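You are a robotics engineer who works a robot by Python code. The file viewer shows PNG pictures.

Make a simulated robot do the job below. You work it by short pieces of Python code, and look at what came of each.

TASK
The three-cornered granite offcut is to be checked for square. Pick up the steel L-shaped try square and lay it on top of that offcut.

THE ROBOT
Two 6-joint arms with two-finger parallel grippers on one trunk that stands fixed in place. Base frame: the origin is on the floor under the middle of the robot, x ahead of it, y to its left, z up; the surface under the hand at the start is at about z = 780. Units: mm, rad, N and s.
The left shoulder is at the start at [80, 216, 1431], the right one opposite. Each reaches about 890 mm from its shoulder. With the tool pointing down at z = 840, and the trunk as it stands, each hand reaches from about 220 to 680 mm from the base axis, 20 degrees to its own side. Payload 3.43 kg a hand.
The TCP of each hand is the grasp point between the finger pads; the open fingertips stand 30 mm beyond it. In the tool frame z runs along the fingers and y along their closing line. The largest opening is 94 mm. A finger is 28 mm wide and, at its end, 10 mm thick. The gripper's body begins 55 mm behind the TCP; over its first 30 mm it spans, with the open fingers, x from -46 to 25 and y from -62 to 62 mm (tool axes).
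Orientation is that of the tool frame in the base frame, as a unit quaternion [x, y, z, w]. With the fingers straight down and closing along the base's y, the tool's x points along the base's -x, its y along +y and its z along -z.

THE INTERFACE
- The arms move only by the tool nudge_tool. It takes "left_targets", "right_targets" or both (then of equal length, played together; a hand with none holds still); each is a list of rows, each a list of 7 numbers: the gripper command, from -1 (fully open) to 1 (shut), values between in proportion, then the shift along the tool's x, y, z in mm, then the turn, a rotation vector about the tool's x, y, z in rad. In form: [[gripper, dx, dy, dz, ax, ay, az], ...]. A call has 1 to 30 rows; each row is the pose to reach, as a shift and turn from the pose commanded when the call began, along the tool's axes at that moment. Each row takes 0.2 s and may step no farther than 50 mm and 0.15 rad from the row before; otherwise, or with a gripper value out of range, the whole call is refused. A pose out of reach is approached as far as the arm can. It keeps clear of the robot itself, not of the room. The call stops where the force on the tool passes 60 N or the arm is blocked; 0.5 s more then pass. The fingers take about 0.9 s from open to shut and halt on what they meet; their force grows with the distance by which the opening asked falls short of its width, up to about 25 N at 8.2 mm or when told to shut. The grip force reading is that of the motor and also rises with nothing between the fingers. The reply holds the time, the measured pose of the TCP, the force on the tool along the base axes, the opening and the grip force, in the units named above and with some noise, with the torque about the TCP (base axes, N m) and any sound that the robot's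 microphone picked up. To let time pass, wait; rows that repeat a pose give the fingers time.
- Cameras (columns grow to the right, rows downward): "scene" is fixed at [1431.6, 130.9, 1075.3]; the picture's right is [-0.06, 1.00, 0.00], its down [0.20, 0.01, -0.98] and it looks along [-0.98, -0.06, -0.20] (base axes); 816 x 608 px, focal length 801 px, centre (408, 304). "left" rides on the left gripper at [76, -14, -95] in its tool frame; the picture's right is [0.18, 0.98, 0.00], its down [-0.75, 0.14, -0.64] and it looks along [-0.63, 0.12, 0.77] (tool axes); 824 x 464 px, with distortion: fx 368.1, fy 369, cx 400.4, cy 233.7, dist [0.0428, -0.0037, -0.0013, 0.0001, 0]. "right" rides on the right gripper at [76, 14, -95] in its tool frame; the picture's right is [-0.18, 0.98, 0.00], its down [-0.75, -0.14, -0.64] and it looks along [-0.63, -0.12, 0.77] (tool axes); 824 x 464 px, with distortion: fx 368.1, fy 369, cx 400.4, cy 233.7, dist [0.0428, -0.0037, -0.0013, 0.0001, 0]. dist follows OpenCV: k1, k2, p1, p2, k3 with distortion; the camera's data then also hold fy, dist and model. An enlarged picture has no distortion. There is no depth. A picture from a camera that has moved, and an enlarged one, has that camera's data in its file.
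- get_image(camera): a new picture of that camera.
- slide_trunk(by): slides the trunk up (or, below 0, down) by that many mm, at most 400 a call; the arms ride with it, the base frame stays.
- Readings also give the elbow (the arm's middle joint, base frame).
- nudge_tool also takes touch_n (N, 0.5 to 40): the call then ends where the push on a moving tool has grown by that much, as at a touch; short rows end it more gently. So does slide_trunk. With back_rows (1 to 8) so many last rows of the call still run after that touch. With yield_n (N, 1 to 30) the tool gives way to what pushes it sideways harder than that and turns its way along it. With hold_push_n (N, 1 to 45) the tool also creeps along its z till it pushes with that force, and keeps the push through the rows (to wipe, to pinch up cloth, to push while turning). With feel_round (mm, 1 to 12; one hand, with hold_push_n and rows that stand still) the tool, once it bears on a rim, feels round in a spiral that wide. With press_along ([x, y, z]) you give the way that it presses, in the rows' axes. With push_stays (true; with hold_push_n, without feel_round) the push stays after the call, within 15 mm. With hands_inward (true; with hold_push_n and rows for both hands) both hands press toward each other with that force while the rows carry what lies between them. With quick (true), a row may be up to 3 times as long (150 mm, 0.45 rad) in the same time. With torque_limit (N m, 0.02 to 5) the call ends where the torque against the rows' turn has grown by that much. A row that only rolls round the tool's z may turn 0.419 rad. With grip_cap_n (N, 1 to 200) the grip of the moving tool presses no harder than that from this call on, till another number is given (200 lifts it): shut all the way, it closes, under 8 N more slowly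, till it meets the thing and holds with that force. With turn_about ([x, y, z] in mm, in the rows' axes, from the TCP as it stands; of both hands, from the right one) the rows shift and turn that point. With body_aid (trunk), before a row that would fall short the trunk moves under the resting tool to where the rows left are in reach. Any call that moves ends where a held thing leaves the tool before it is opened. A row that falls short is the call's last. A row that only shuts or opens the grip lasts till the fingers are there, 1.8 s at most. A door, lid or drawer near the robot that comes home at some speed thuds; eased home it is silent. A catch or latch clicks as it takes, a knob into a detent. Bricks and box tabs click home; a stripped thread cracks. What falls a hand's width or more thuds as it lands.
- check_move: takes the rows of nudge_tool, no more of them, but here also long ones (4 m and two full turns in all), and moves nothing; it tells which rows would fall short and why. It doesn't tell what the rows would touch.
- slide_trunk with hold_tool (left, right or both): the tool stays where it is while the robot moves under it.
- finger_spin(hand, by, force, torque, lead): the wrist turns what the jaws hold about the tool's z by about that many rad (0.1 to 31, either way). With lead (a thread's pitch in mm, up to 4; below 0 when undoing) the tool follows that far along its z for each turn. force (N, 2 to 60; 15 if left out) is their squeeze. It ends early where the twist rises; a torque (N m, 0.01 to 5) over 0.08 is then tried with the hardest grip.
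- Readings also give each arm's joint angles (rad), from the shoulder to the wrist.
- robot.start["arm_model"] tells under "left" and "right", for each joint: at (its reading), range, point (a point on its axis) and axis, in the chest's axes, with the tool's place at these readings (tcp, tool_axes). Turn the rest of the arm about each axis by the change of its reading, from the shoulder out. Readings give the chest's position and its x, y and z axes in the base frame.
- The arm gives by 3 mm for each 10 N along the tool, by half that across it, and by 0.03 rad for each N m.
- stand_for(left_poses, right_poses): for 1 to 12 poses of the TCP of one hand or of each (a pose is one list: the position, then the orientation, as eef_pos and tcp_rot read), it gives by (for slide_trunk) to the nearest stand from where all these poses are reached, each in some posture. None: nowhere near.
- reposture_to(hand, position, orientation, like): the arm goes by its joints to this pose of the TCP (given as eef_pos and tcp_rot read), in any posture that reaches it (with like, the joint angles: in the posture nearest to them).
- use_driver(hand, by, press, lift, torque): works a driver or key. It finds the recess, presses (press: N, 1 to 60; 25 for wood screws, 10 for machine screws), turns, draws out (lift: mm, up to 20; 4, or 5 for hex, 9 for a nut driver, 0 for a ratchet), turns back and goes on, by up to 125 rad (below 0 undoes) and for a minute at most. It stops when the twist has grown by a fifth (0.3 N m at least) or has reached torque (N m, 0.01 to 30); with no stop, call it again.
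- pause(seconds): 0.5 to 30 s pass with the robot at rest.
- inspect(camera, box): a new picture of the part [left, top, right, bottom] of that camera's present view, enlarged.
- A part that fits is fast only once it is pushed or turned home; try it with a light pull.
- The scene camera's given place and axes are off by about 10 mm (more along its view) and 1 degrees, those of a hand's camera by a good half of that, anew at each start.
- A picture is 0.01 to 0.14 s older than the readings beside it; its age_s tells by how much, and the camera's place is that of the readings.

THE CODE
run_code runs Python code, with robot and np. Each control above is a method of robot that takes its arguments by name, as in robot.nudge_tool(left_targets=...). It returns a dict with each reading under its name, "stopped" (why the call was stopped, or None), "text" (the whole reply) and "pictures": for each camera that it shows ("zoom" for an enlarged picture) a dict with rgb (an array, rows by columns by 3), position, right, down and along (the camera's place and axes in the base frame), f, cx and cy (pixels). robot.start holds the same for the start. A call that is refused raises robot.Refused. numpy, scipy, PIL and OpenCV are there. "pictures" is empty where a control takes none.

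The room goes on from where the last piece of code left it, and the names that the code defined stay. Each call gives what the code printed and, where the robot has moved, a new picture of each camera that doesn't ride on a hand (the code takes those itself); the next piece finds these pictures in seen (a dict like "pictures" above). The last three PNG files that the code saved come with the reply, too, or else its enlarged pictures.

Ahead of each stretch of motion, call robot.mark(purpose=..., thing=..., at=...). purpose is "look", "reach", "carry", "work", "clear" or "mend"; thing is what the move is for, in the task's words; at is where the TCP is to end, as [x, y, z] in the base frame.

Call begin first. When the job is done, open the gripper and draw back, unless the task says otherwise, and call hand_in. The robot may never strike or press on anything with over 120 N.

Request:
begin()

```text
The code runs in /workdir/runs/start0.
t: 0.0
left_eef_pos: [497.1, 381.6, 994.0]
left_tcp_rot: [0.0, 1.0, 0.0, 0.0]
left_ft_force: [0.1, 0.6, -0.1]
left_ft_torque: [0.0, -0.02, 0.0]
left_finger_gap: 94.2
left_grasp_force: 0.1
left_joint angles: [0.377, 0.309, 0.0, 1.702, 0.0, -2.011, -0.377]
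left_elbow: [215.5, 267.0, 1099.2]
right_eef_pos: [527.4, -76.2, 953.2]
right_tcp_rot: [-0.001, 1.0, 0.0, 0.001]
right_ft_force: [-0.3, -0.5, 0.1]
right_ft_torque: [0.02, -0.01, 0.0]
right_finger_gap: 93.9
right_grasp_force: 0.0
right_joint angles: [-0.302, 0.332, 0.0, 1.534, 0.0, -1.868, 0.302]
right_elbow: [227.8, -168.2, 1100.9]
trunk travel left (down, up): [-763.0, 77.0]
chest position: [1.0, -0.7, 1431.3]
chest axes: [[1.0, 0.0002, -0.0002], [-0.0002, 1.0, -0.0001], [0.0002, 0.0001, 1.0]]
at 0 s; pictures: scene
```

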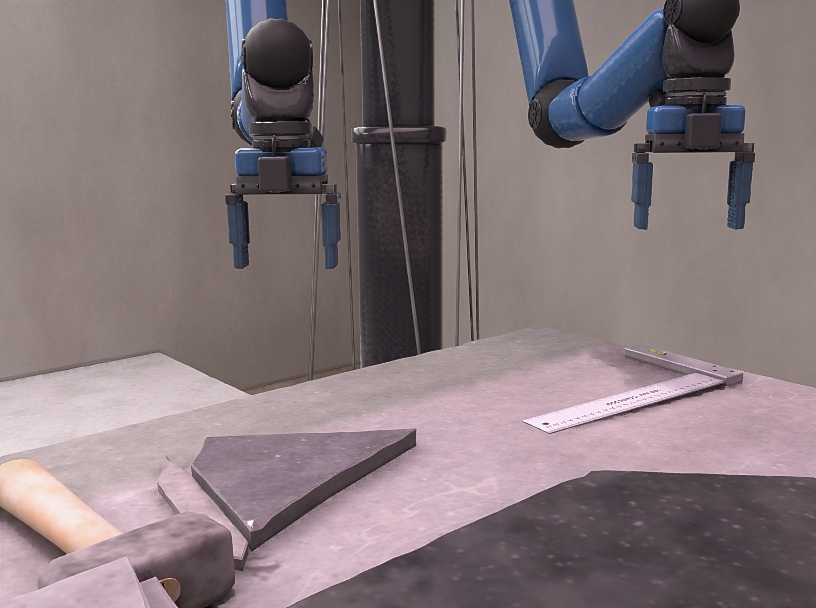

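```python
from PIL import Image
import json
def save(p,name):
    Image.fromarray(np.asarray(p['rgb']).astype(np.uint8)).save(name)
def info(p):
    return {k:(np.round(v,4).tolist() if not isinstance(v,str) else v) for k,v in p.items() if k!='rgb'}
print(robot.start.keys())
L0=robot.get_image(camera='left')['pictures']['left']
R0=robot.get_image(camera='right')['pictures']['right']
S0=robot.get_image(camera='scene')['pictures']['scene']
for p in (L0,R0,S0): print(info(p))
save(L0,'L0.png');save(R0,'R0.png')
print(robot.start['arm_model'])
```

```text
dict_keys(['stopped', 'text', 't', 'left_eef_pos', 'left_tcp_rot', 'left_ft_force', 'left_ft_torque', 'left_finger_gap', 'left_grasp_force', 'left_joint angles', 'left_elbow', 'right_eef_pos', 'right_tcp_rot', 'right_ft_force', 'right_ft_torque', 'right_finger_gap', 'right_grasp_force', 'right_joint angles', 'right_elbow', 'trunk travel left (down, up)', 'chest position', 'chest axes', 'pictures', 'arm_model'])
{'position': [420.6, 365.9, 1089.0], 'right': [-0.1845, 0.9828, -0.0006], 'down': [0.7529, 0.1416, 0.6427], 'along': [0.6318, 0.1182, -0.7661], 'f': 368.1, 'cx': 400.4, 'cy': 233.7, 'fy': 369.0, 'dist': [0.0428, -0.0037, -0.0013, 0.0001, 0.0], 'model': 'radial', 'age_s': 0.107}
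{'position': [450.6, -61.1, 1046.4], 'right': [0.183, 0.9831, -0.0012], 'down': [0.7536, -0.1396, 0.6424], 'along': [0.6313, -0.1185, -0.7664], 'f': 368.1, 'cx': 400.4, 'cy': 233.7, 'fy': 369.0, 'dist': [0.0428, -0.0037, -0.0013, 0.0001, 0.0], 'model': 'radial', 'age_s': 0.123}
{'position': [1431.6, 130.9, 1075.3], 'right': [-0.0613, 0.9981, 0.0], 'down': [0.1969, 0.0121, -0.9803], 'along': [-0.9785, -0.0601, -0.1973], 'f': 801.0, 'cx': 408.0, 'cy': 304.0, 'age_s': 0.104}
{'left': {'at': [0.37699, 0.30823, 0.0, 1.70222, 0.0, -2.0101, -0.37682], 'range': [[-1.8675, 1.8675], [-1.15192, 2.16421], [0.0, 0.0], [0.03491, 2.56563], [-2.86234, 2.86234], [-2.00713, 2.00713], [-3.00197, 3.00197]], 'point': [[79.6, 215.5, 102.1], [79.7, 215.5, 0.2], [110.4, 227.7, -103.4], [214.8, 269.0, -333.8], [314.9, 308.7, -324.0], [496.6, 380.6, -232.1], [496.6, 380.6, -302.1]], 'axis': [[-0.0002, -0.0001, 1.0], [0.3681, -0.9298, 0.0], [0.0, 0.0, 0.0], [0.3681, -0.9298, 0.0], [-0.8412, -0.3331, -0.426], [0.3681, -0.9298, 0.0], [-0.0007, -0.0003, 1.0]], 'slides': [False, False, False, False, False, False, False], 'tcp': [496.7, 380.6, -437.1], 'tool_axes': [[-1.0, -0.0002, -0.0007], [-0.0002, 1.0, 0.0003], [0.0007, 0.0003, -1.0]]}, 'right': {'at': [-0.30212, 0.33231, 0.0, 1.53449, 0.0, -1.8668, 0.30194], 'range': [[-1.8675, 1.8675], [-1.15192, 2.16421], [0.0, 0.0], [0.03491, 2.56563], [-2.86234, 2.86234], [-2.00713, 2.00713], [-3.00197, 3.00197]], 'point': [[79.6, -215.7, 102.1], [79.7, -215.7, 0.2], [113.5, -205.2, -102.6], [226.0, -170.1, -330.3], [329.1, -138.0, -336.0], [526.3, -76.5, -273.0], [526.3, -76.5, -343.0]], 'axis': [[0.0002, 0.0001, -1.0], [0.2975, -0.9547, 0.0], [0.0, 0.0, 0.0], [0.2975, -0.9547, 0.0], [0.9131, 0.2846, 0.292], [0.2975, -0.9547, 0.0001], [0.0003, 0.0, -1.0]], 'slides':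 [False, False, False, False, False, False, False], 'tcp': [526.4, -76.5, -478.0], 'tool_axes': [[-1.0, -0.0002, -0.0003], [-0.0002, 1.0, 0.0], [0.0003, 0.0, -1.0]]}}
at 0 s; pictures: L0.png, R0.png
```

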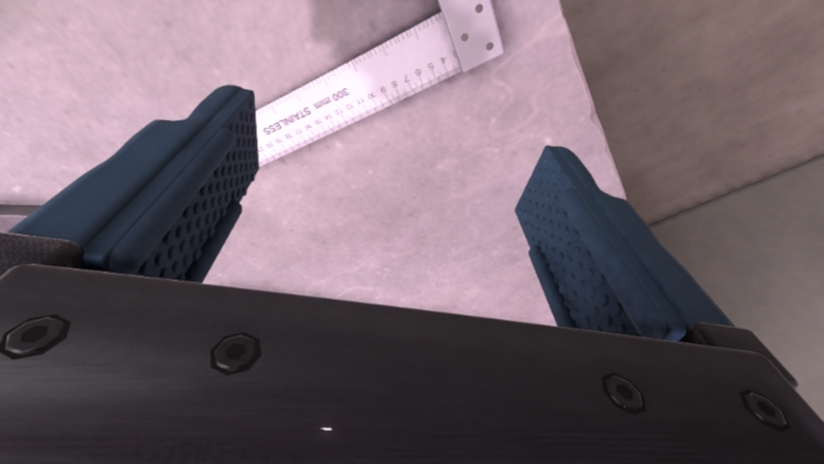

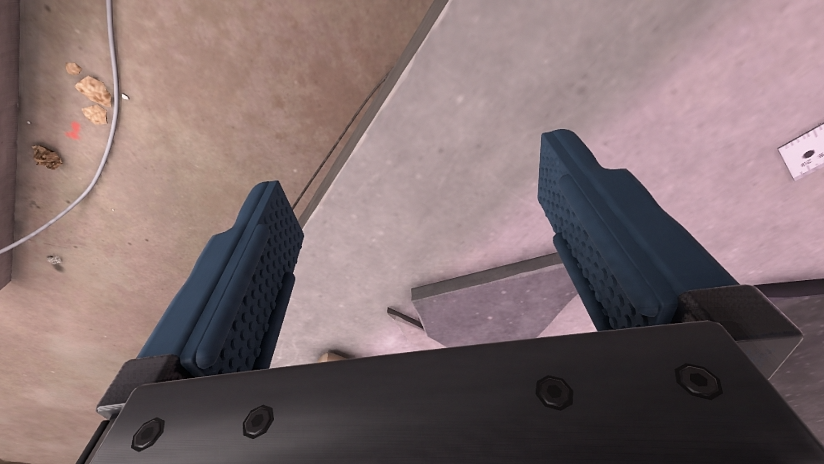

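```python
Z1=robot.inspect(camera='scene',box=[505,315,765,455])['pictures']['zoom']
Z2=robot.inspect(camera='scene',box=[140,395,440,595])['pictures']['zoom']
Z3=robot.inspect(camera='scene',box=[615,320,755,410])['pictures']['zoom']
for p in (Z1,Z2,Z3): print(info(p),p['rgb'].shape)
save(Z1,'Z1.png');save(Z2,'Z2.png');save(Z3,'Z3.png')
```

```text
{'position': [1431.6, 130.9, 1075.3], 'right': [-0.0613, 0.9981, 0.0], 'down': [0.1969, 0.0121, -0.9803], 'along': [-0.9785, -0.0601, -0.1973], 'f': 2513.8, 'cx': -304.4, 'cy': 49.8, 'age_s': 0.104} (608, 816, 3)
{'position': [1431.6, 130.9, 1075.3], 'right': [-0.0613, 0.9981, 0.0], 'down': [0.1969, 0.0121, -0.9803], 'along': [-0.9785, -0.0601, -0.1973], 'f': 2178.6, 'cx': 729.0, 'cy': -215.5, 'age_s': 0.104} (608, 816, 3)
{'position': [1431.6, 130.9, 1075.3], 'right': [-0.0613, 0.9981, 0.0], 'down': [0.1969, 0.0121, -0.9803], 'along': [-0.9785, -0.0601, -0.1973], 'f': 4668.5, 'cx': -1206.5, 'cy': -51.5, 'age_s': 0.104} (608, 816, 3)
at 0 s; pictures: Z1.png, Z2.png, Z3.png
```

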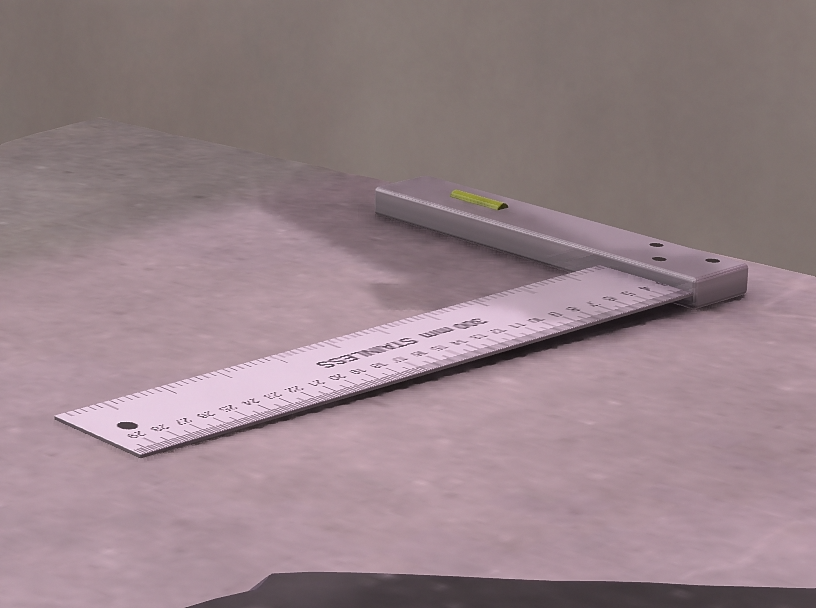

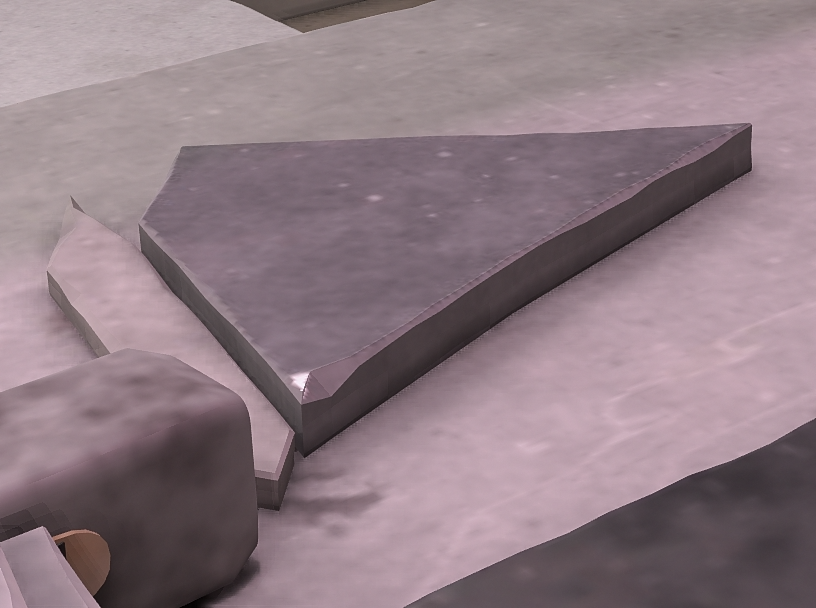

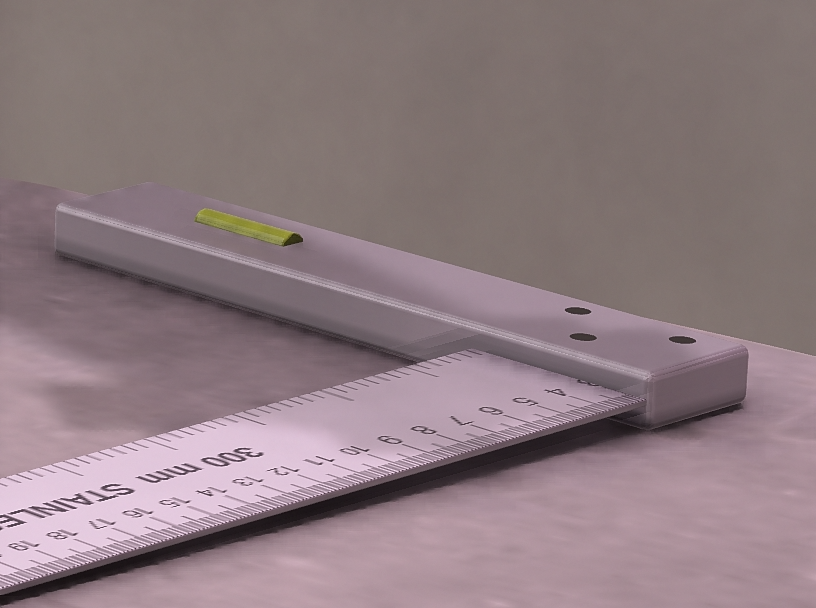

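```python
import cv2
from scipy.spatial.transform import Rotation as Rot
def ray(p,u,v):
    f=p['f'];fy=p.get('fy',f)
    if 'dist' in p and p['dist'] is not None:
        K=np.array([[f,0,p['cx']],[0,fy,p['cy']],[0,0,1]])
        x,y=cv2.undistortPoints(np.array([[[u,v]]],float),K,np.array(p['dist'],float))[0,0]
    else:
        x,y=(u-p['cx'])/f,(v-p['cy'])/fy
    d=np.array(p['right'])*x+np.array(p['down'])*y+np.array(p['along'])
    return np.array(p['position'],float),d/np.linalg.norm(d)
def onz(p,u,v,z):
    o,d=ray(p,u,v);return o+d*(z-o[2])/d[2]
def tri(*obs):
    A=np.zeros((3,3));b=np.zeros(3);rs=[]
    for p,u,v in obs:
        o,d=ray(p,u,v);M=np.eye(3)-np.outer(d,d);A+=M;b+=M@o;rs.append((o,M))
    X=np.linalg.solve(A,b)
    return X,[round(float(np.linalg.norm(M@(X-o))),1) for o,M in rs]
def proj(p,X):
    X=np.asarray(X,float)-np.array(p['position'])
    x,y,z=X@np.array(p['right']),X@np.array(p['down']),X@np.array(p['along'])
    x/=z;y/=z
    if 'dist' in p and p['dist'] is not None:
        k1,k2,p1,p2,k3=p['dist'];r2=x*x+y*y;c=1+k1*r2+k2*r2*r2+k3*r2**3
        x,y=x*c+2*p1*x*y+p2*(r2+2*x*x),y*c+p1*(r2+2*y*y)+2*p2*x*y
    return np.array([p['f']*x+p['cx'],p.get('fy',p['f'])*y+p['cy']])
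np.set_printoptions(precision=1,suppress=True)
for n,(u,v),z in [('tip1',(55,416),786),('tip2',(141,456),786),('hole',(127,425),786),('stock far inner top',(376,188),794),('stock far inner bot',(376,213),780),('near inner bot',(695,307),780),('near outer bot',(746,295),780),('near outer top',(747,265),794)]:
    print(n,onz(Z1,u,v,z))
for n,(u,v),z in [('A top',(751,124),800),('A bot',(751,170),780),('B top',(182,147),800),('C top',(140,224),800),('D top',(303,400),800),('D bot',(304,456),780)]:
    print(n,onz(Z2,u,v,z))
Z4=robot.inspect(camera='left',box=[250,0,550,170])['pictures']['zoom']
Z5=robot.inspect(camera='right',box=[370,220,640,370])['pictures']['zoom']
Z6=robot.inspect(camera='right',box=[704,100,824,200])['pictures']['zoom']
for p in (Z4,Z5,Z6): print(info(p),p['rgb'].shape)
save(Z4,'Z4.png');save(Z5,'Z5.png');save(Z6,'Z6.png')
```

```text
tip1 [616.2 202.7 786. ]
tip2 [652.8 227.4 786. ]
hole [623.7 226.  786. ]
stock far inner top [329.4 366.9 794. ]
stock far inner bot [320.  369.5 780. ]
near inner bot [456.5 466.2 780. ]
near outer bot [438.7 491.9 780. ]
near outer top [444.  489.4 794. ]
A top [685.7  93.  800. ]
A bot [679.5  92.8 780. ]
B top [ 721.  -104.9  800. ]
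C top [789.  -97.3 800. ]
D top [902.8 -15.3 800. ]
D bot [896.  -17.5 780. ]
{'position': [420.6, 365.9, 1089.0], 'right': [-0.1845, 0.9828, -0.0006], 'down': [0.7529, 0.1416, 0.6427], 'along': [0.6318, 0.1182, -0.7661], 'f': 1019.5, 'cx': 413.0, 'cy': 634.0, 'age_s': 0.107} (460, 824, 3)
{'position': [450.6, -61.1, 1046.4], 'right': [0.183, 0.9831, -0.0012], 'down': [0.7536, -0.1396, 0.6424], 'along': [0.6313, -0.1185, -0.7664], 'f': 1135.6, 'cx': 95.5, 'cy': 42.1, 'age_s': 0.123} (460, 824, 3)
{'position': [450.6, -61.1, 1046.4], 'right': [0.183, 0.9831, -0.0012], 'down': [0.7536, -0.1396, 0.6424], 'along': [0.6313, -0.1185, -0.7664], 'f': 1739.4, 'cx': -1126.1, 'cy': 609.1, 'age_s': 0.123} (460, 824, 3)
at 0 s; pictures: Z4.png, Z5.png, Z6.png
```

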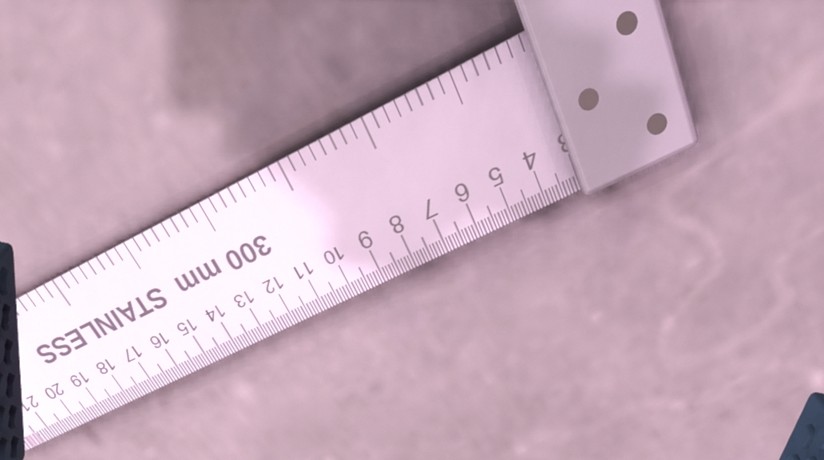

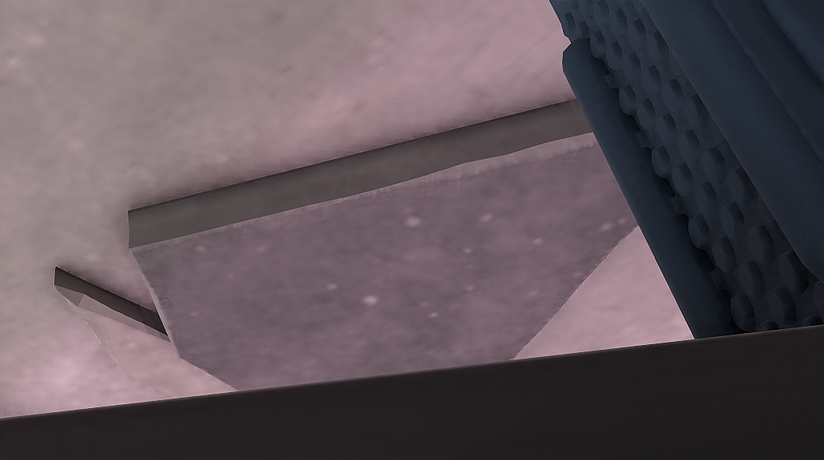

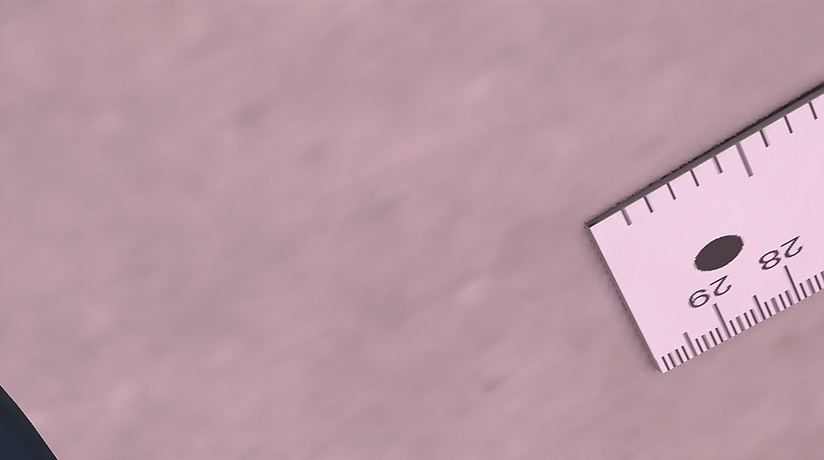

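```python
pairs={'rivO':((Z3,682,340),(Z4,657,124)),'rivI':((Z3,583,337),(Z4,588,99)),'rivF':((Z3,578,311),(Z4,626,22)),
'cornOT':((Z3,747,348),(Z4,695,141)),'cornIT':((Z3,648,372),(Z4,587,193)),
'tip1':((Z1,55,416),(Z6,589,226)),'tip2':((Z1,141,456),(Z6,662,373)),'hole':((Z1,127,425),(Z6,719,253)),
'B':((Z2,182,147),(Z5,130,248)),'C':((Z2,140,224),(Z5,180,357)),'s1':((Z2,375,198),(Z5,370,300)),'s2':((Z2,445,154),(Z5,413,221)),'s3':((Z2,512,158),(Z5,486,218)),'sliv':((Z2,71,196),(Z5,55,288))}
for k,o in pairs.items(): print(k,*tri(*o))
for z in (780,783,786,790,795):
    print(z,[onz(Z4,u,v,z) for u,v in [(538,171),(167,336)]], np.linalg.norm(onz(Z4,538,171,z)-onz(Z4,167,336,z)))
    print('  R', onz(Z6,589,226,z),onz(Z6,662,373,z),onz(Z5,129,210,z))
```

```text
rivO [479.5 451.8 803.1] [11.6, 11.6]
rivI [477.  432.4 803.4] [11.6, 11.6]
rivF [458.8 436.6 803.9] [11.8, 11.8]
cornOT [482.  463.8 801.8] [12.0, 12.0]
cornIT [499.5 438.8 802.3] [11.3, 11.3]
tip1 [635.3 196.7 788.8] [5.8, 5.8]
tip2 [669.2 221.6 788.3] [5.3, 5.3]
hole [644.4 219.5 789.3] [5.7, 5.7]
B [ 735.6 -101.6  806.1] [1.6, 1.6]
C [800.  -94.5 805.1] [1.1, 1.1]
s1 [777.7 -25.5 806.1] [1.9, 1.9]
s2 [738.9 -10.5 806.5] [2.2, 2.2]
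s3 [741.9  12.6 806.5] [2.6, 2.6]
sliv [ 761.1 -131.9  798.1] [1.9, 1.9]
780 [array([498.7, 416.8, 780. ]), array([568.4, 314. , 780. ])] 124.29301329107072
  R [639.8 197.3 780. ] [674.1 222.8 780. ] [ 747.4 -104.8  780. ]
783 [array([497.9, 416.3, 783. ]), array([567. , 314.5, 783. ])] 123.08628500669144
  R [637.7 194.3 783. ] [671.6 219.6 783. ] [ 744.1 -104.3  783. ]
786 [array([497.1, 415.8, 786. ]), array([565.5, 315. , 786. ])] 121.87955672231213
  R [635.6 191.4 786. ] [669.1 216.4 786. ] [ 740.7 -103.8  786. ]
790 [array([496.1, 415.2, 790. ]), array([563.6, 315.6, 790. ])] 120.27058567647302
  R [632.7 187.6 790. ] [665.7 212.2 790. ] [ 736.3 -103.2  790. ]
795 [array([494.9, 414.4, 795. ]), array([561.2, 316.5, 795. ])] 118.25937186917413
  R [629.2 182.7 795. ] [661.5 206.8 795. ] [ 730.7 -102.3  795. ]
at 0 s; pictures: none, as the robot has not moved
```

```python
ZL=robot.inspect(camera='scene',box=[615,130,775,250])['pictures']['zoom']
ZR=robot.inspect(camera='scene',box=[205,170,365,290])['pictures']['zoom']
save(ZL,'ZL.png');save(ZR,'ZR.png')
st=robot.start
for h,Z in (('left',ZL),('right',ZR)):
    P=np.array(st[h+'_eef_pos']);R=Rot.from_quat(st[h+'_tcp_rot']).as_matrix()
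    for sy in (-1,1):
        print(h,sy,[proj(Z,P+R@np.array([x,sy*y,30])) for x in (-14,14) for y in (47,57)])
```

```text
left -1 [array([111.7, 571. ]), array([ 66.5, 570.7]), array([ 85.3, 556.2]), array([ 41.4, 555.9])]
left 1 [array([539.8, 574.2]), array([585.6, 574.5]), array([500.6, 559.2]), array([545.1, 559.5])]
right -1 [array([149.6, 549.3]), array([106. , 548.9]), array([182.3, 529.6]), array([140. , 529.2])]
right 1 [array([562.4, 553.5]), array([606.6, 553.9]), array([583.3, 533.5]), array([626.2, 533.9])]
at 0 s; pictures: ZL.png, ZR.png
```

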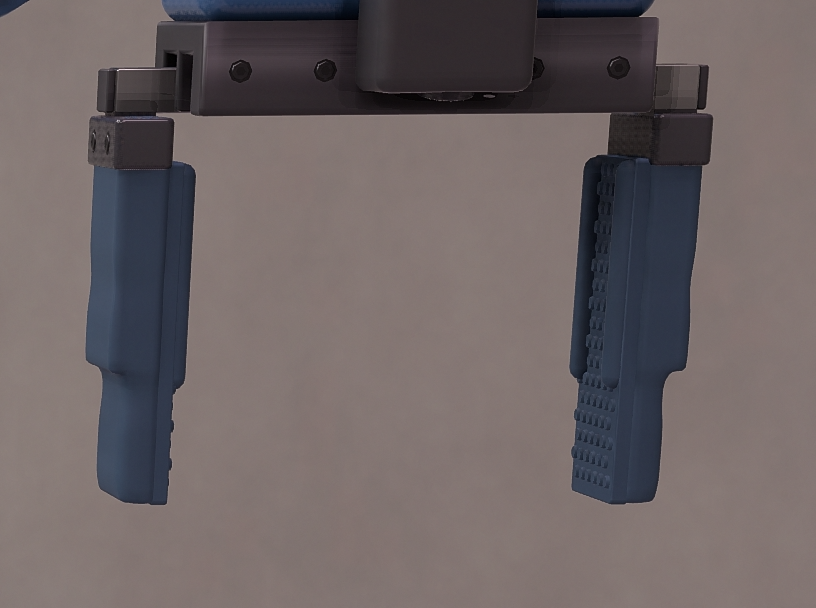

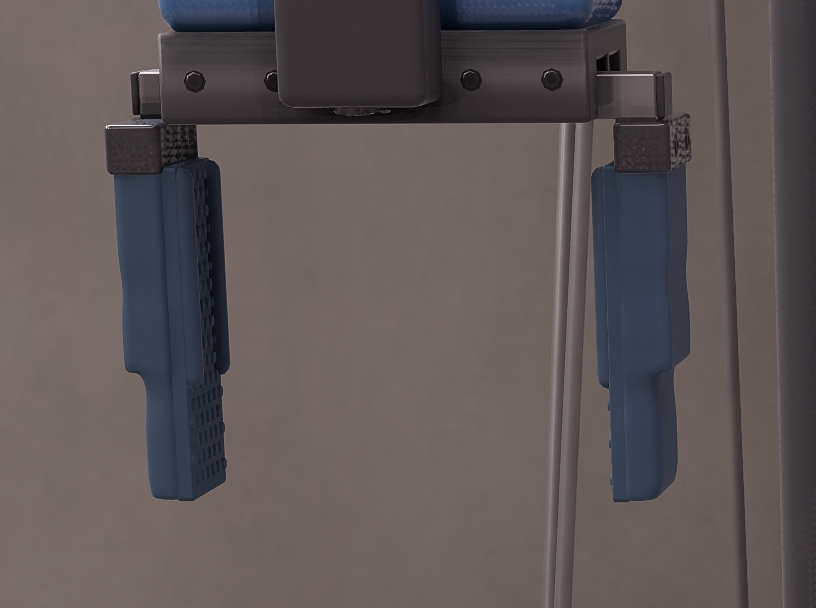

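```python
ZLa=robot.inspect(camera='left',box=[200,60,600,260])['pictures']['zoom']
ZRa=robot.inspect(camera='right',box=[220,90,620,290])['pictures']['zoom']
save(ZLa,'ZLa.png');save(ZRa,'ZRa.png')
for h,Z in (('left',ZLa),('right',ZRa)):
    P=np.array(st[h+'_eef_pos']);R=Rot.from_quat(st[h+'_tcp_rot']).as_matrix()
    print(info(Z))
    for sy in (-1,1):
        print(h,sy,[proj(Z,P+R@np.array([x,sy*47,30])) for x in (14,-14)])
```

```text
{'position': [420.6, 365.9, 1089.0], 'right': [-0.1845, 0.9828, -0.0006], 'down': [0.7529, 0.1416, 0.6427], 'along': [0.6318, 0.1182, -0.7661], 'f': 767.5, 'cx': 412.7, 'cy': 381.2, 'age_s': 0.107}
left -1 [array([166.4, 161.2]), array([169. , 295.7])]
left 1 [array([682.6, 249.9]), array([628.1, 365.3])]
{'position': [450.6, -61.1, 1046.4], 'right': [0.183, 0.9831, -0.0012], 'down': [0.7536, -0.1396, 0.6424], 'along': [0.6313, -0.1185, -0.7664], 'f': 768.1, 'cx': 372.5, 'cy': 319.6, 'age_s': 0.123}
right -1 [array([104.4, 194.5]), array([159.1, 310.3])]
right 1 [array([625.8, 105.5]), array([622.5, 240.8])]
at 0 s; pictures: ZLa.png, ZRa.png
```

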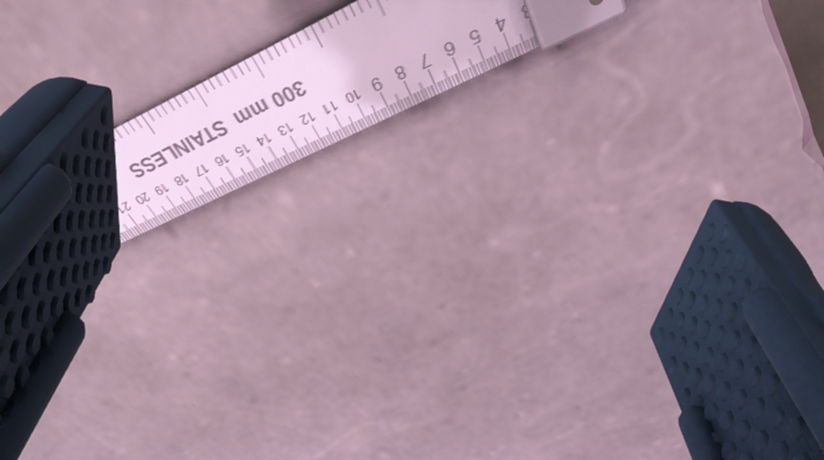

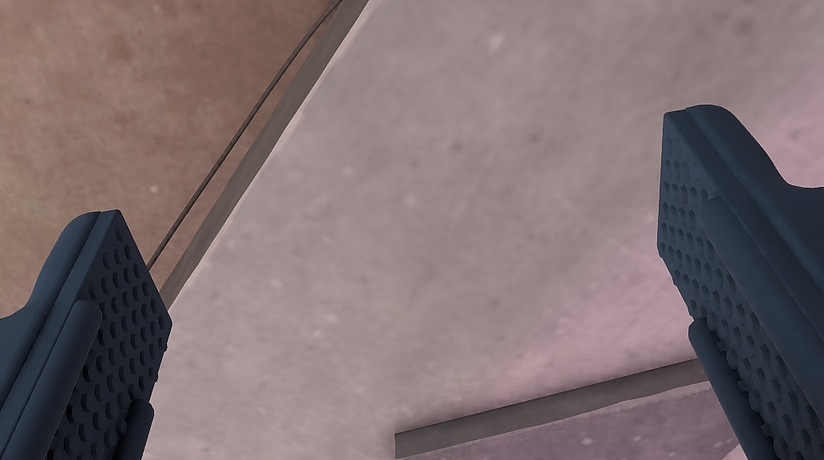

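```python
from scipy.optimize import least_squares
def cam_fix(p,c):
    # c: 6 vector in the camera's own axes: translation (mm), rotation (rad)
    B=np.array([p['right'],p['down'],p['along']],float).T
    U,_,Vt=np.linalg.svd(B);B=U@Vt
    q={k:v for k,v in p.items()}
    q['position']=np.array(p['position'],float)+B@c[:3]
    B2=B@Rot.from_rotvec(c[3:]).as_matrix()
    q['right'],q['down'],q['along']=B2.T
    return q
pose={h:(np.array(st[h+'_eef_pos']),Rot.from_quat(st[h+'_tcp_rot']).as_matrix()) for h in('left','right')}
fing=[('scene',ZL,'left',-1,-1,167,504),('scene',ZL,'left',-1,1,612,503),('scene',ZL,'left',1,1,572,490),
('scene',ZR,'right',-1,-1,192,500),('scene',ZR,'right',-1,1,614,501),('scene',ZR,'right',1,-1,226,483),
('left',ZLa,'left',1,-1,110,87),('left',ZLa,'left',-1,-1,121,247),('left',ZLa,'left',1,1,714,199),('left',ZLa,'left',-1,1,650,333),
('right',ZRa,'right',1,-1,119,209),('right',ZRa,'right',-1,-1,172,322),('right',ZRa,'right',1,1,665,112),('right',ZRa,'right',-1,1,657,246)]
camof={id(Z1):'scene',id(Z2):'scene',id(Z3):'scene',id(Z4):'left',id(Z5):'right',id(Z6):'right'}
pts={k:[(camof[id(p)],p,u,v) for p,u,v in o] for k,o in pairs.items()}
pts['t4']=[('left',Z4,542,194),('scene',Z3,588,413)]
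pts['t16']=[('left',Z4,173,366)]
names=list(pts)
del pts['t4'],pts['t16']
names=list(pts)
X0=np.array([tri(*[(p,u,v) for c,p,u,v in pts[k]])[0] for k in names])
def unpack(x):
    return {'scene':x[0:6],'left':x[6:12],'right':x[12:18]},x[18:21],x[21:].reshape(-1,3)
def res(x,verb=False):
    C,fg,X=unpack(x);r=[]
    r+=list(C['scene']/np.array([10,10,15,.017,.017,.017]))
    for h in('left','right'): r+=list(C[h]/np.array([7,7,7,.011,.011,.011]))
    r+=list((fg-np.array([13,48,30]))/np.array([2,1.5,1]))
    for c,p,h,sx,sy,u,v in fing:
        P,R=pose[h];e=proj(cam_fix(p,C[c]),P+R@(fg*np.array([sx,sy,1])))-[u,v]
        r+=list(e/3)
        if verb: print(c,h,sx,sy,e)
    for k,Xk in zip(names,X):
        for c,p,u,v in pts[k]:
            e=proj(cam_fix(p,C[c]),Xk)-[u,v];r+=list(e/2.5)
            if verb: print(k,c,e,Xk)
    D=dict(zip(names,X))
    r+=[(D['B'][2]-D[k][2])/0.7 for k in('C','s1','s2','s3')]
    r+=[(D['tip1'][2]-D['tip2'][2])/1]
    r+=[(np.linalg.norm((D['tip2']-D['cornOT'])[:2])-300)/2.5]
    return np.array(r)
x0=np.r_[np.zeros(18),13,48,30,X0.ravel()]
sol=least_squares(res,x0,x_scale='jac')
C,fg,X=unpack(sol.x)
res(sol.x,True)
for k in C: print(k,C[k][:3],np.degrees(C[k][3:]))
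print(fg,sol.cost)
cov=np.linalg.inv(sol.jac.T@sol.jac);print(np.sqrt(np.diag(cov))[21:].reshape(-1,3))
```

```text
scene left -1 -1 [-0.2  0. ]
scene left -1 1 [-0.3  0.3]
scene left 1 1 [ 0.4 -0.9]
scene right -1 -1 [0.5 1.1]
scene right -1 1 [0.9 0.8]
scene right 1 -1 [-1.1 -1.2]
left left 1 -1 [0.5 1. ]
left left -1 -1 [-0.5 -0. ]
left left 1 1 [-0.   0.1]
left left -1 1 [-0.2 -1.2]
right right 1 -1 [-0.3 -1.4]
right right -1 -1 [0.3 0.1]
right right 1 1 [-0.5  0.2]
right right -1 1 [0.4 1.2]
rivO scene [ 0.4 -0.1] [491.3 444.6 793.8]
rivO left [-0.5 -0.3] [491.3 444.6 793.8]
rivI scene [ 0. -0.] [489.1 425.6 793.5]
rivI left [-0. -0.] [489.1 425.6 793.5]
rivF scene [-0.5  0.1] [471.  429.8 793.7]
rivF left [0.5 0.3] [471.  429.8 793.7]
cornOT scene [-0.9  0.3] [493.7 456.5 792.9]
cornOT left [1.1 0.7] [493.7 456.5 792.9]
cornIT scene [ 0.8 -0.2] [511.3 431.9 793. ]
cornIT left [-1.  -0.5] [511.3 431.9 793. ]
tip1 scene [-0.6  0.5] [637.3 189.2 781.3]
tip1 right [0.3 0. ] [637.3 189.2 781.3]
tip2 scene [ 0.4 -0.4] [671.2 214.2 781.3]
tip2 right [-0.2 -0.1] [671.2 214.2 781.3]
hole scene [-0.1  0.1] [646.3 212.  782.1]
hole right [0. 0.] [646.3 212.  782.1]
B scene [ 0.2 -0.8] [ 740.  -108.9  798.4]
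B right [-0.1  0.6] [ 740.  -108.9  798.4]
C scene [ 0.3 -0.7] [ 804.2 -101.4  798. ]
C right [-0.3  0.9] [ 804.2 -101.4  798. ]
s1 scene [0.1 0.6] [782.3 -31.9 798.6]
s1 right [-0.2 -0.3] [782.3 -31.9 798.6]
s2 scene [0.5 0.5] [743.7 -16.9 798.5]
s2 right [-0.5 -0.1] [743.7 -16.9 798.5]
s3 scene [0.2 0.7] [746.5   6.3 798.6]
s3 right [-0.2 -0.4] [746.5   6.3 798.6]
sliv scene [-1.2 -0.6] [ 765.2 -139.4  790.3]
sliv right [ 1.2 -0.8] [ 765.2 -139.4  790.3]
scene [1.9 2.4 4.7] [-0.6 -0.8  0.4]
left [ 1.7  5.8 16.8] [-0.1  0.1 -0.1]
right [-4.6 -1.5  2.7] [ 0.2 -0.   0.3]
[13.7 48.1 29.7] 6.896135060060137
[[1.6 0.8 1.3]
 [1.6 0.8 1.3]
 [1.6 0.8 1.4]
 [1.6 0.8 1.3]
 [1.6 0.8 1.3]
 [1.4 1.1 1.4]
 [1.4 1.2 1.5]
 [1.4 1.1 1.4]
 [1.8 1.  1.7]
 [2.  1.2 1.8]
 [2.  1.2 1.8]
 [1.7 1.1 1.7]
 [1.7 1.1 1.7]
 [1.9 1.1 1.8]]
at 0 s; pictures: none, as the robot has not moved
```

```python
fx=lambda p,c:cam_fix(p,C[c])
z1,z2,z3,z4,s0=fx(Z1,'scene'),fx(Z2,'scene'),fx(Z3,'scene'),fx(Z4,'left'),fx(S0,'scene')
for n,(u,v),z in [('far inner top',(57,206),793.5),('far inner bot',(56,252),779.5),('far outer top',(148,183),793.5),('near inner top',(648,372),793),('near inner bot',(648,430),779.5),('near outer bot',(745,402),779.5),('near outer top',(747,348),793),('vial0',(203,215),795),('vial1',(292,241),795),('blade inner @stock',(474,348),787),('blade outer @stock',(645,397),787)]:
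    print(n,onz(z3,u,v,z))
print('z4 blade inner @stock',onz(z4,524,30,787),onz(z4,582,190,787),onz(z4,15,298,783.5),onz(z4,25,451,783.5), 'stock',onz(z4,514,0,793),onz(z4,659,0,793))
for n,(u,v),z in [('A top',(751,124),798.5),('A bot',(751,170),779),('B top',(182,147),798.5),('C top',(140,224),798.5),('D top',(308,372),798.5),('D bot',(304,456),779)]:
    print(n,onz(z2,u,v,z))
def topview(p,z,x0=250,x1=1050,y0=-250,y1=600,s=1.0):
    xs=np.arange(x1,x0,-1/s);ys=np.arange(y1,y0,-1/s)
    XX,YY=np.meshgrid(xs,ys,indexing='ij')
    P=np.stack([XX,YY,np.full_like(XX,z)],-1)-np.array(p['position'])
    x,y,zz=P@np.array(p['right']),P@np.array(p['down']),P@np.array(p['along'])
    x=x/zz;y=y/zz
    if 'dist' in p and p['dist'] is not None:
        k1,k2,p1,p2,k3=p['dist'];r2=x*x+y*y;c=1+k1*r2+k2*r2*r2
        x,y=x*c+2*p1*x*y+p2*(r2+2*x*x),y*c+p1*(r2+2*y*y)+2*p2*x*y
    u=(p['f']*x+p['cx']).astype(np.float32);v=(p.get('fy',p['f'])*y+p['cy']).astype(np.float32)
    u[zz<=0]=-1
    im=cv2.remap(np.asarray(p['rgb']).astype(np.uint8),u,v,cv2.INTER_LINEAR)
    im=im.copy()
    for gx in range(int(np.ceil(x0/100))*100,x1,100):
        r=int((x1-gx)*s);cv2.line(im,(0,r),(im.shape[1],r),(0,255,0),1);cv2.putText(im,'x%d'%gx,(2,r-2),0,0.4,(255,255,0),1)
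    for gy in range(int(np.ceil(y0/100))*100,y1,100):
        c=int((y1-gy)*s);cv2.line(im,(c,0),(c,im.shape[0]),(0,255,0),1);cv2.putText(im,'y%d'%gy,(c+2,12),0,0.4,(255,255,0),1)
    return im
Image.fromarray(topview(s0,795)).save('top.png')
```

```text
far inner top [390.1 338.7 793.5]
far inner bot [378.5 341.3 779.5]
far outer top [369.  363.2 793.5]
near inner top [511.3 431.8 793. ]
near inner bot [506.7 434.1 779.5]
near outer bot [487.1 459.4 779.5]
near outer top [493.9 456.6 793. ]
vial0 [402.2 368.4 795. ]
vial1 [423.2 382.9 795. ]
blade inner @stock [476.  407.9 787. ]
blade outer @stock [508.7 432.4 787. ]
z4 blade inner @stock [478.3 406.5 787. ] [512.4 431.9 787. ] [574.6 275.9 783.5] [627.2 276.  783.5] stock [471.7 401.7 793. ] [465.2 436.1 793. ]
A top [710.3  84.2 798.5]
A bot [704.2  83.6 779. ]
B top [ 741.2 -108.6  798.5]
C top [ 805.8 -100.9  798.5]
D top [899.8 -22.4 798.5]
D bot [908.9 -22.  779. ]
at 0 s; pictures: top.png
```

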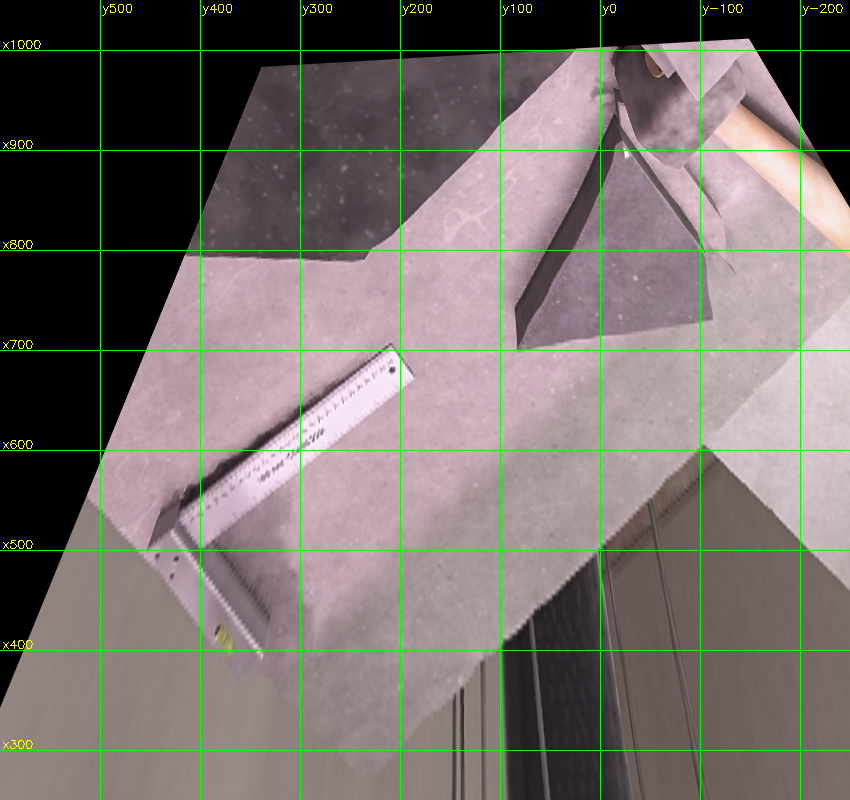

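```python
Z7=robot.inspect(camera='scene',box=[0,420,270,608])['pictures']['zoom']
Z8=robot.inspect(camera='scene',box=[280,400,816,608])['pictures']['zoom']
Z9=robot.inspect(camera='right',box=[260,280,460,392])['pictures']['zoom']
save(Z7,'Z7.png');save(Z8,'Z8.png');save(Z9,'Z9.png')
for p in (Z7,Z8,Z9): print(info(p))
```

```text
{'position': [1431.6, 130.9, 1075.3], 'right': [-0.0613, 0.9981, 0.0], 'down': [0.1969, 0.0121, -0.9803], 'along': [-0.9785, -0.0601, -0.1973], 'f': 2420.7, 'cx': 1233.1, 'cy': -310.8, 'age_s': 0.104}
{'position': [1431.6, 130.9, 1075.3], 'right': [-0.0613, 0.9981, 0.0], 'down': [0.1969, 0.0121, -0.9803], 'along': [-0.9785, -0.0601, -0.1973], 'f': 1219.4, 'cx': 194.9, 'cy': 145.2, 'age_s': 0.104}
{'position': [450.6, -61.1, 1046.4], 'right': [0.183, 0.9831, -0.0012], 'down': [0.7536, -0.1396, 0.6424], 'along': [0.6313, -0.1185, -0.7664], 'f': 1523.8, 'cx': 577.6, 'cy': -190.1, 'age_s': 0.123}
at 0 s; pictures: Z7.png, Z8.png, Z9.png
```

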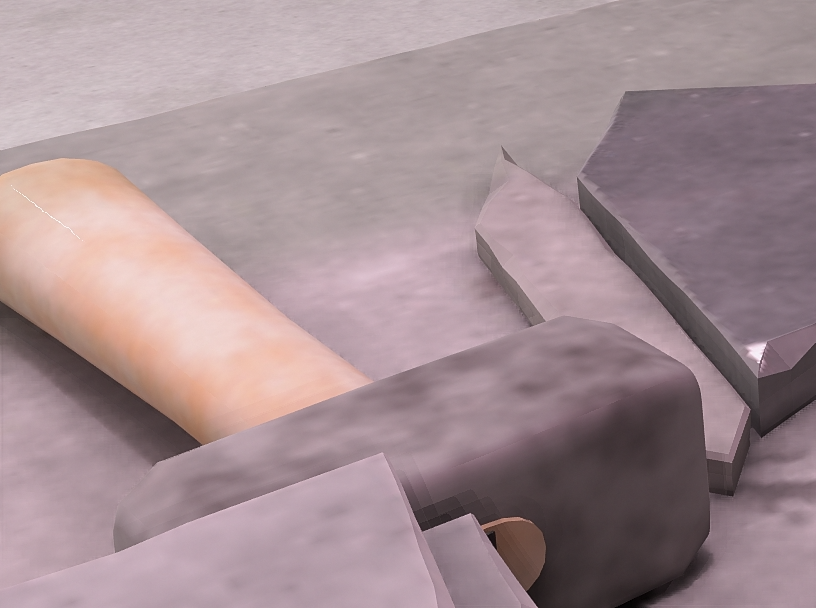

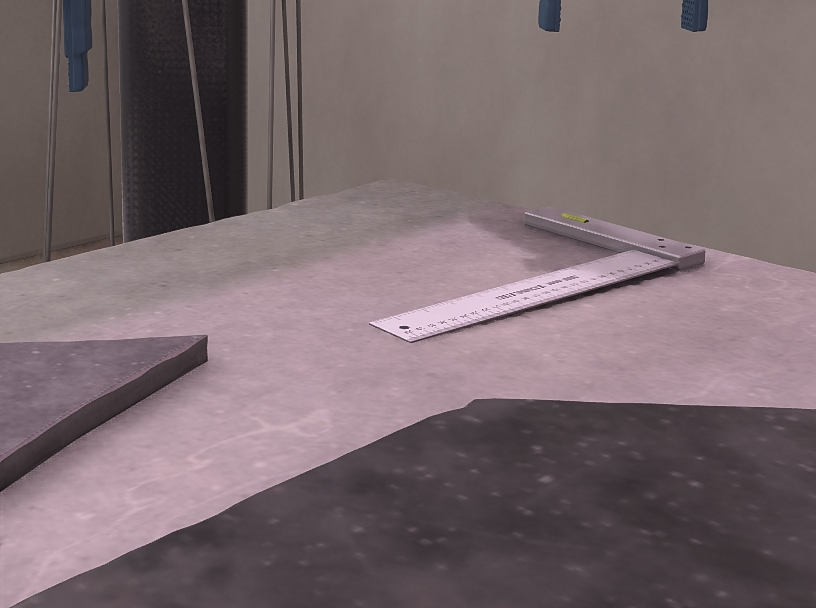

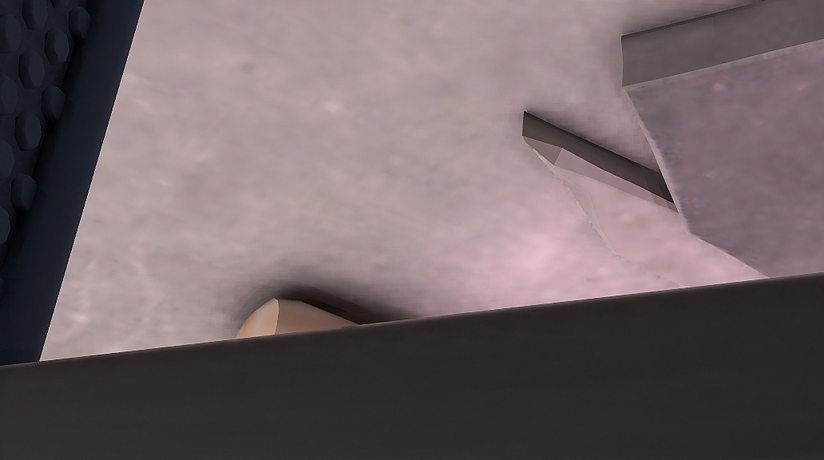

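```python
z7,z9,z5=fx(Z7,'scene'),fx(Z9,'right'),fx(Z5,'right')
print('handle end',tri((z7,65,158),(z9,270,320)),[onz(z9,275,299,z) for z in (785,795,805)],[onz(z7,105,163,z) for z in (795,805,815)],[onz(z7,0,176,z) for z in (795,805,815)])
print('handle root',[onz(z7,373,380,z) for z in (810,820)],'head',[onz(z7,565,317,z) for z in (825,835)],onz(z7,690,575,780))
print('sliver', tri((z7,503,146),(z9,523,136)),onz(z9,524,112,780),onz(z9,622,37,780),onz(z9,623,87,799))
poly=np.array([onz(z2,u,v,799)[:2] for u,v in [(735,125),(600,131),(400,138),(183,148),(143,222),(200,282),(300,372),(345,360),(480,277),(620,192)]])
print(poly)
def inside(P,poly):
    return np.array([cv2.pointPolygonTest(poly.astype(np.float32).reshape(-1,1,2),(float(a),float(b)),True) for a,b in np.atleast_2d(P)])
def frame(g,phi,vg=62):
    u=np.array([np.cos(phi),np.sin(phi)]);v=np.array([u[1],-u[0]])
    O=np.asarray(g)-15*u-vg*v
    return lambda a,b:O+np.multiply.outer(a,u)+np.multiply.outer(b,v)
coms=[(52,63),(56,61),(75,54),(95,47),(105,44)]
def margin(g,phi,vg=62):
    F=frame(g,phi,vg)
    vs=np.arange(2,152,3.);P=F(np.full_like(vs,29),vs);k=inside(P,poly)>2
    if k.sum()<2: return -99,None
    sp=[(29,vs[k][0]),(29,vs[k][-1])]
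    us=np.arange(35,300,3.);best=None
    for b in (2,12,21,30,41):
        P=F(us,np.full_like(us,b));k2=inside(P,poly)>2
        if k2.any() and (best is None or us[k2][-1]>best[0]): best=(us[k2][-1],b)
    if best is None: return -99,None
    sp.append(best)
    return inside(np.array(coms),np.array(sp)),sp
sh=np.array([80.6,214.8])
out=[]
for ph in range(-130,-75,5):
    for gx in range(730,810,5):
        for gy in range(-10,70,5):
            m,sp=margin((gx,gy),np.radians(ph))
            if sp is None: continue
            out.append((m.min(),np.linalg.norm(np.array([gx,gy])-sh),ph,gx,gy,m,sp))
for dmax in (690,700,710,720,730,740,760):
    c=[o for o in out if o[1]<=dmax];c.sort(key=lambda o:-o[0])
    for o in c[:3]:
        F=frame(o[3:5],np.radians(o[2]))
        print(dmax,round(o[0],1),round(o[1]),o[2:5],o[5],np.array(o[6]).tolist(),'tip',F(300,0),'bbox c',inside(F(150,76),poly))
```

```text
handle end (array([ 823.9, -232.9,  803.9]), [8.3, 8.3]) [array([ 832.1, -230.6,  785. ]), array([ 817.4, -224.2,  795. ]), array([ 802.6, -217.9,  805. ])] [array([ 794.5, -245.8,  795. ]), array([ 817.4, -232.1,  805. ]), array([ 840.2, -218.5,  815. ])] [array([ 805.2, -271.3,  795. ]), array([ 827.6, -256.7,  805. ]), array([ 850.1, -242.1,  815. ])]
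handle root [array([944.6, -99.3, 810. ]), array([963. , -90.5, 820. ])] head [array([941.7, -55.2, 825. ]), array([961.3, -47.6, 835. ])] [969.5 -21.1 780. ]
sliver (array([ 764.2, -139.4,  789.9]), [0.3, 0.3]) [ 766.8 -140.2  780. ] [ 742.3 -109.2  780. ] [ 739.3 -108.9  799. ]
[[ 712.8   78.8]
 [ 720.7   32.5]
 [ 730.6  -35.4]
 [ 743.3 -107.5]
 [ 805.4 -100.1]
 [ 847.3  -68.6]
 [ 900.9  -24.3]
 [ 893.4  -13.9]
 [ 839.7   12.9]
 [ 774.2   46.1]]
690 14.8 689 (-95, 750, 50) [17.  17.6 17.9 18.  14.8] [[29.0, 14.0], [29.0, 89.0], [167.0, 41.0]] tip [ 786.9 -239.3] bbox c [-14.5]
690 13.5 687 (-100, 750, 60) [15.6 15.9 15.3 14.4 13.5] [[29.0, 29.0], [29.0, 89.0], [176.0, 30.0]] tip [ 761.6 -231.4] bbox c [-23.6]
690 12.8 683 (-95, 745, 55) [12.8 13.6 15.  16.1 12.8] [[29.0, 20.0], [29.0, 83.0], [173.0, 41.0]] tip [ 781.9 -234.3] bbox c [-18.6]
700 18.6 694 (-100, 755, 50) [19.2 19.7 19.7 19.3 18.6] [[29.0, 5.0], [29.0, 92.0], [167.0, 41.0]] tip [ 766.6 -241.4] bbox c [-20.5]
700 17.4 695 (-100, 755, 45) [18.8 19.2 18.9 18.2 17.4] [[29.0, 2.0], [29.0, 92.0], [161.0, 41.0]] tip [ 766.6 -246.4] bbox c [-21.3]
700 16.7 697 (-100, 755, 40) [18.5 18.9 18.4 17.6 16.7] [[29.0, 2.0], [29.0, 92.0], [158.0, 41.0]] tip [ 766.6 -251.4] bbox c [-22.2]
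710 20.8 708 (-110, 770, 55) [23.  27.  26.6 23.  20.8] [[29.0, 14.0], [29.0, 110.0], [173.0, 30.0]] tip [ 730.8 -234. ] bbox c [-25.1]
710 20.2 704 (-105, 765, 50) [23.  27.  26.9 25.1 20.2] [[29.0, 2.0], [29.0, 104.0], [170.0, 41.0]] tip [ 751.1 -241.3] bbox c [-21.]
710 19.3 705 (-105, 765, 45) [23.  25.6 24.3 22.5 19.3] [[29.0, 2.0], [29.0, 101.0], [164.0, 41.0]] tip [ 751.1 -246.3] bbox c [-21.9]
720 22.7 719 (-115, 780, 50) [23.  27.  31.1 25.8 22.7] [[29.0, 2.0], [29.0, 122.0], [167.0, 30.0]] tip [ 715.7 -234.5] bbox c [-25.4]
720 21.7 720 (-115, 780, 45) [23.  27.  30.3 24.8 21.7] [[29.0, 2.0], [29.0, 122.0], [164.0, 30.0]] tip [ 715.7 -239.5] bbox c [-26.3]
720 20.9 714 (-110, 775, 50) [23.  27.  28.3 23.7 20.9] [[29.0, 2.0], [29.0, 116.0], [167.0, 30.0]] tip [ 735.8 -239. ] bbox c [-21.1]
730 23.0 725 (-115, 785, 45) [23.  27.  32.9 26.8 23.3] [[29.0, 2.0], [29.0, 128.0], [164.0, 30.0]] tip [ 720.7 -239.5] bbox c [-21.4]
730 23.0 723 (-115, 785, 50) [23.  27.  34.5 28.8 25.6] [[29.0, 2.0], [29.0, 128.0], [170.0, 30.0]] tip [ 720.7 -234.5] bbox c [-20.5]
730 22.7 719 (-115, 780, 50) [23.  27.  31.1 25.8 22.7] [[29.0, 2.0], [29.0, 122.0], [167.0, 30.0]] tip [ 715.7 -234.5] bbox c [-25.4]
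740 23.0 732 (-120, 790, 35) [23.  27.  34.5 27.1 23.1] [[29.0, 2.0], [29.0, 137.0], [158.0, 30.0]] tip [ 701.2 -242.8] bbox c [-26.8]
740 23.0 731 (-120, 790, 40) [23.  27.  35.5 28.4 24.4] [[29.0, 2.0], [29.0, 137.0], [161.0, 30.0]] tip [ 701.2 -237.8] bbox c [-25.9]
740 23.0 735 (-120, 795, 40) [23.  27.  37.7 30.  25.3] [[29.0, 2.0], [29.0, 143.0], [161.0, 30.0]] tip [ 706.2 -237.8] bbox c [-21.]
760 23.0 743 (-125, 800, 30) [23.  27.  37.5 28.8 24.2] [[29.0, 2.0], [29.0, 149.0], [155.0, 30.0]] tip [ 687.3 -239. ] bbox c [-25.6]
760 23.0 742 (-125, 800, 35) [23.  27.  35.6 27.9 23.7] [[29.0, 2.0], [29.0, 140.0], [158.0, 30.0]] tip [ 687.3 -234. ] bbox c [-24.8]
760 23.0 748 (-125, 805, 30) [23.  27.  37.5 28.8 24.2] [[29.0, 2.0], [29.0, 149.0], [155.0, 30.0]] tip [ 692.3 -239. ] bbox c [-20.7]
at 0 s; pictures: none, as the robot has not moved
```

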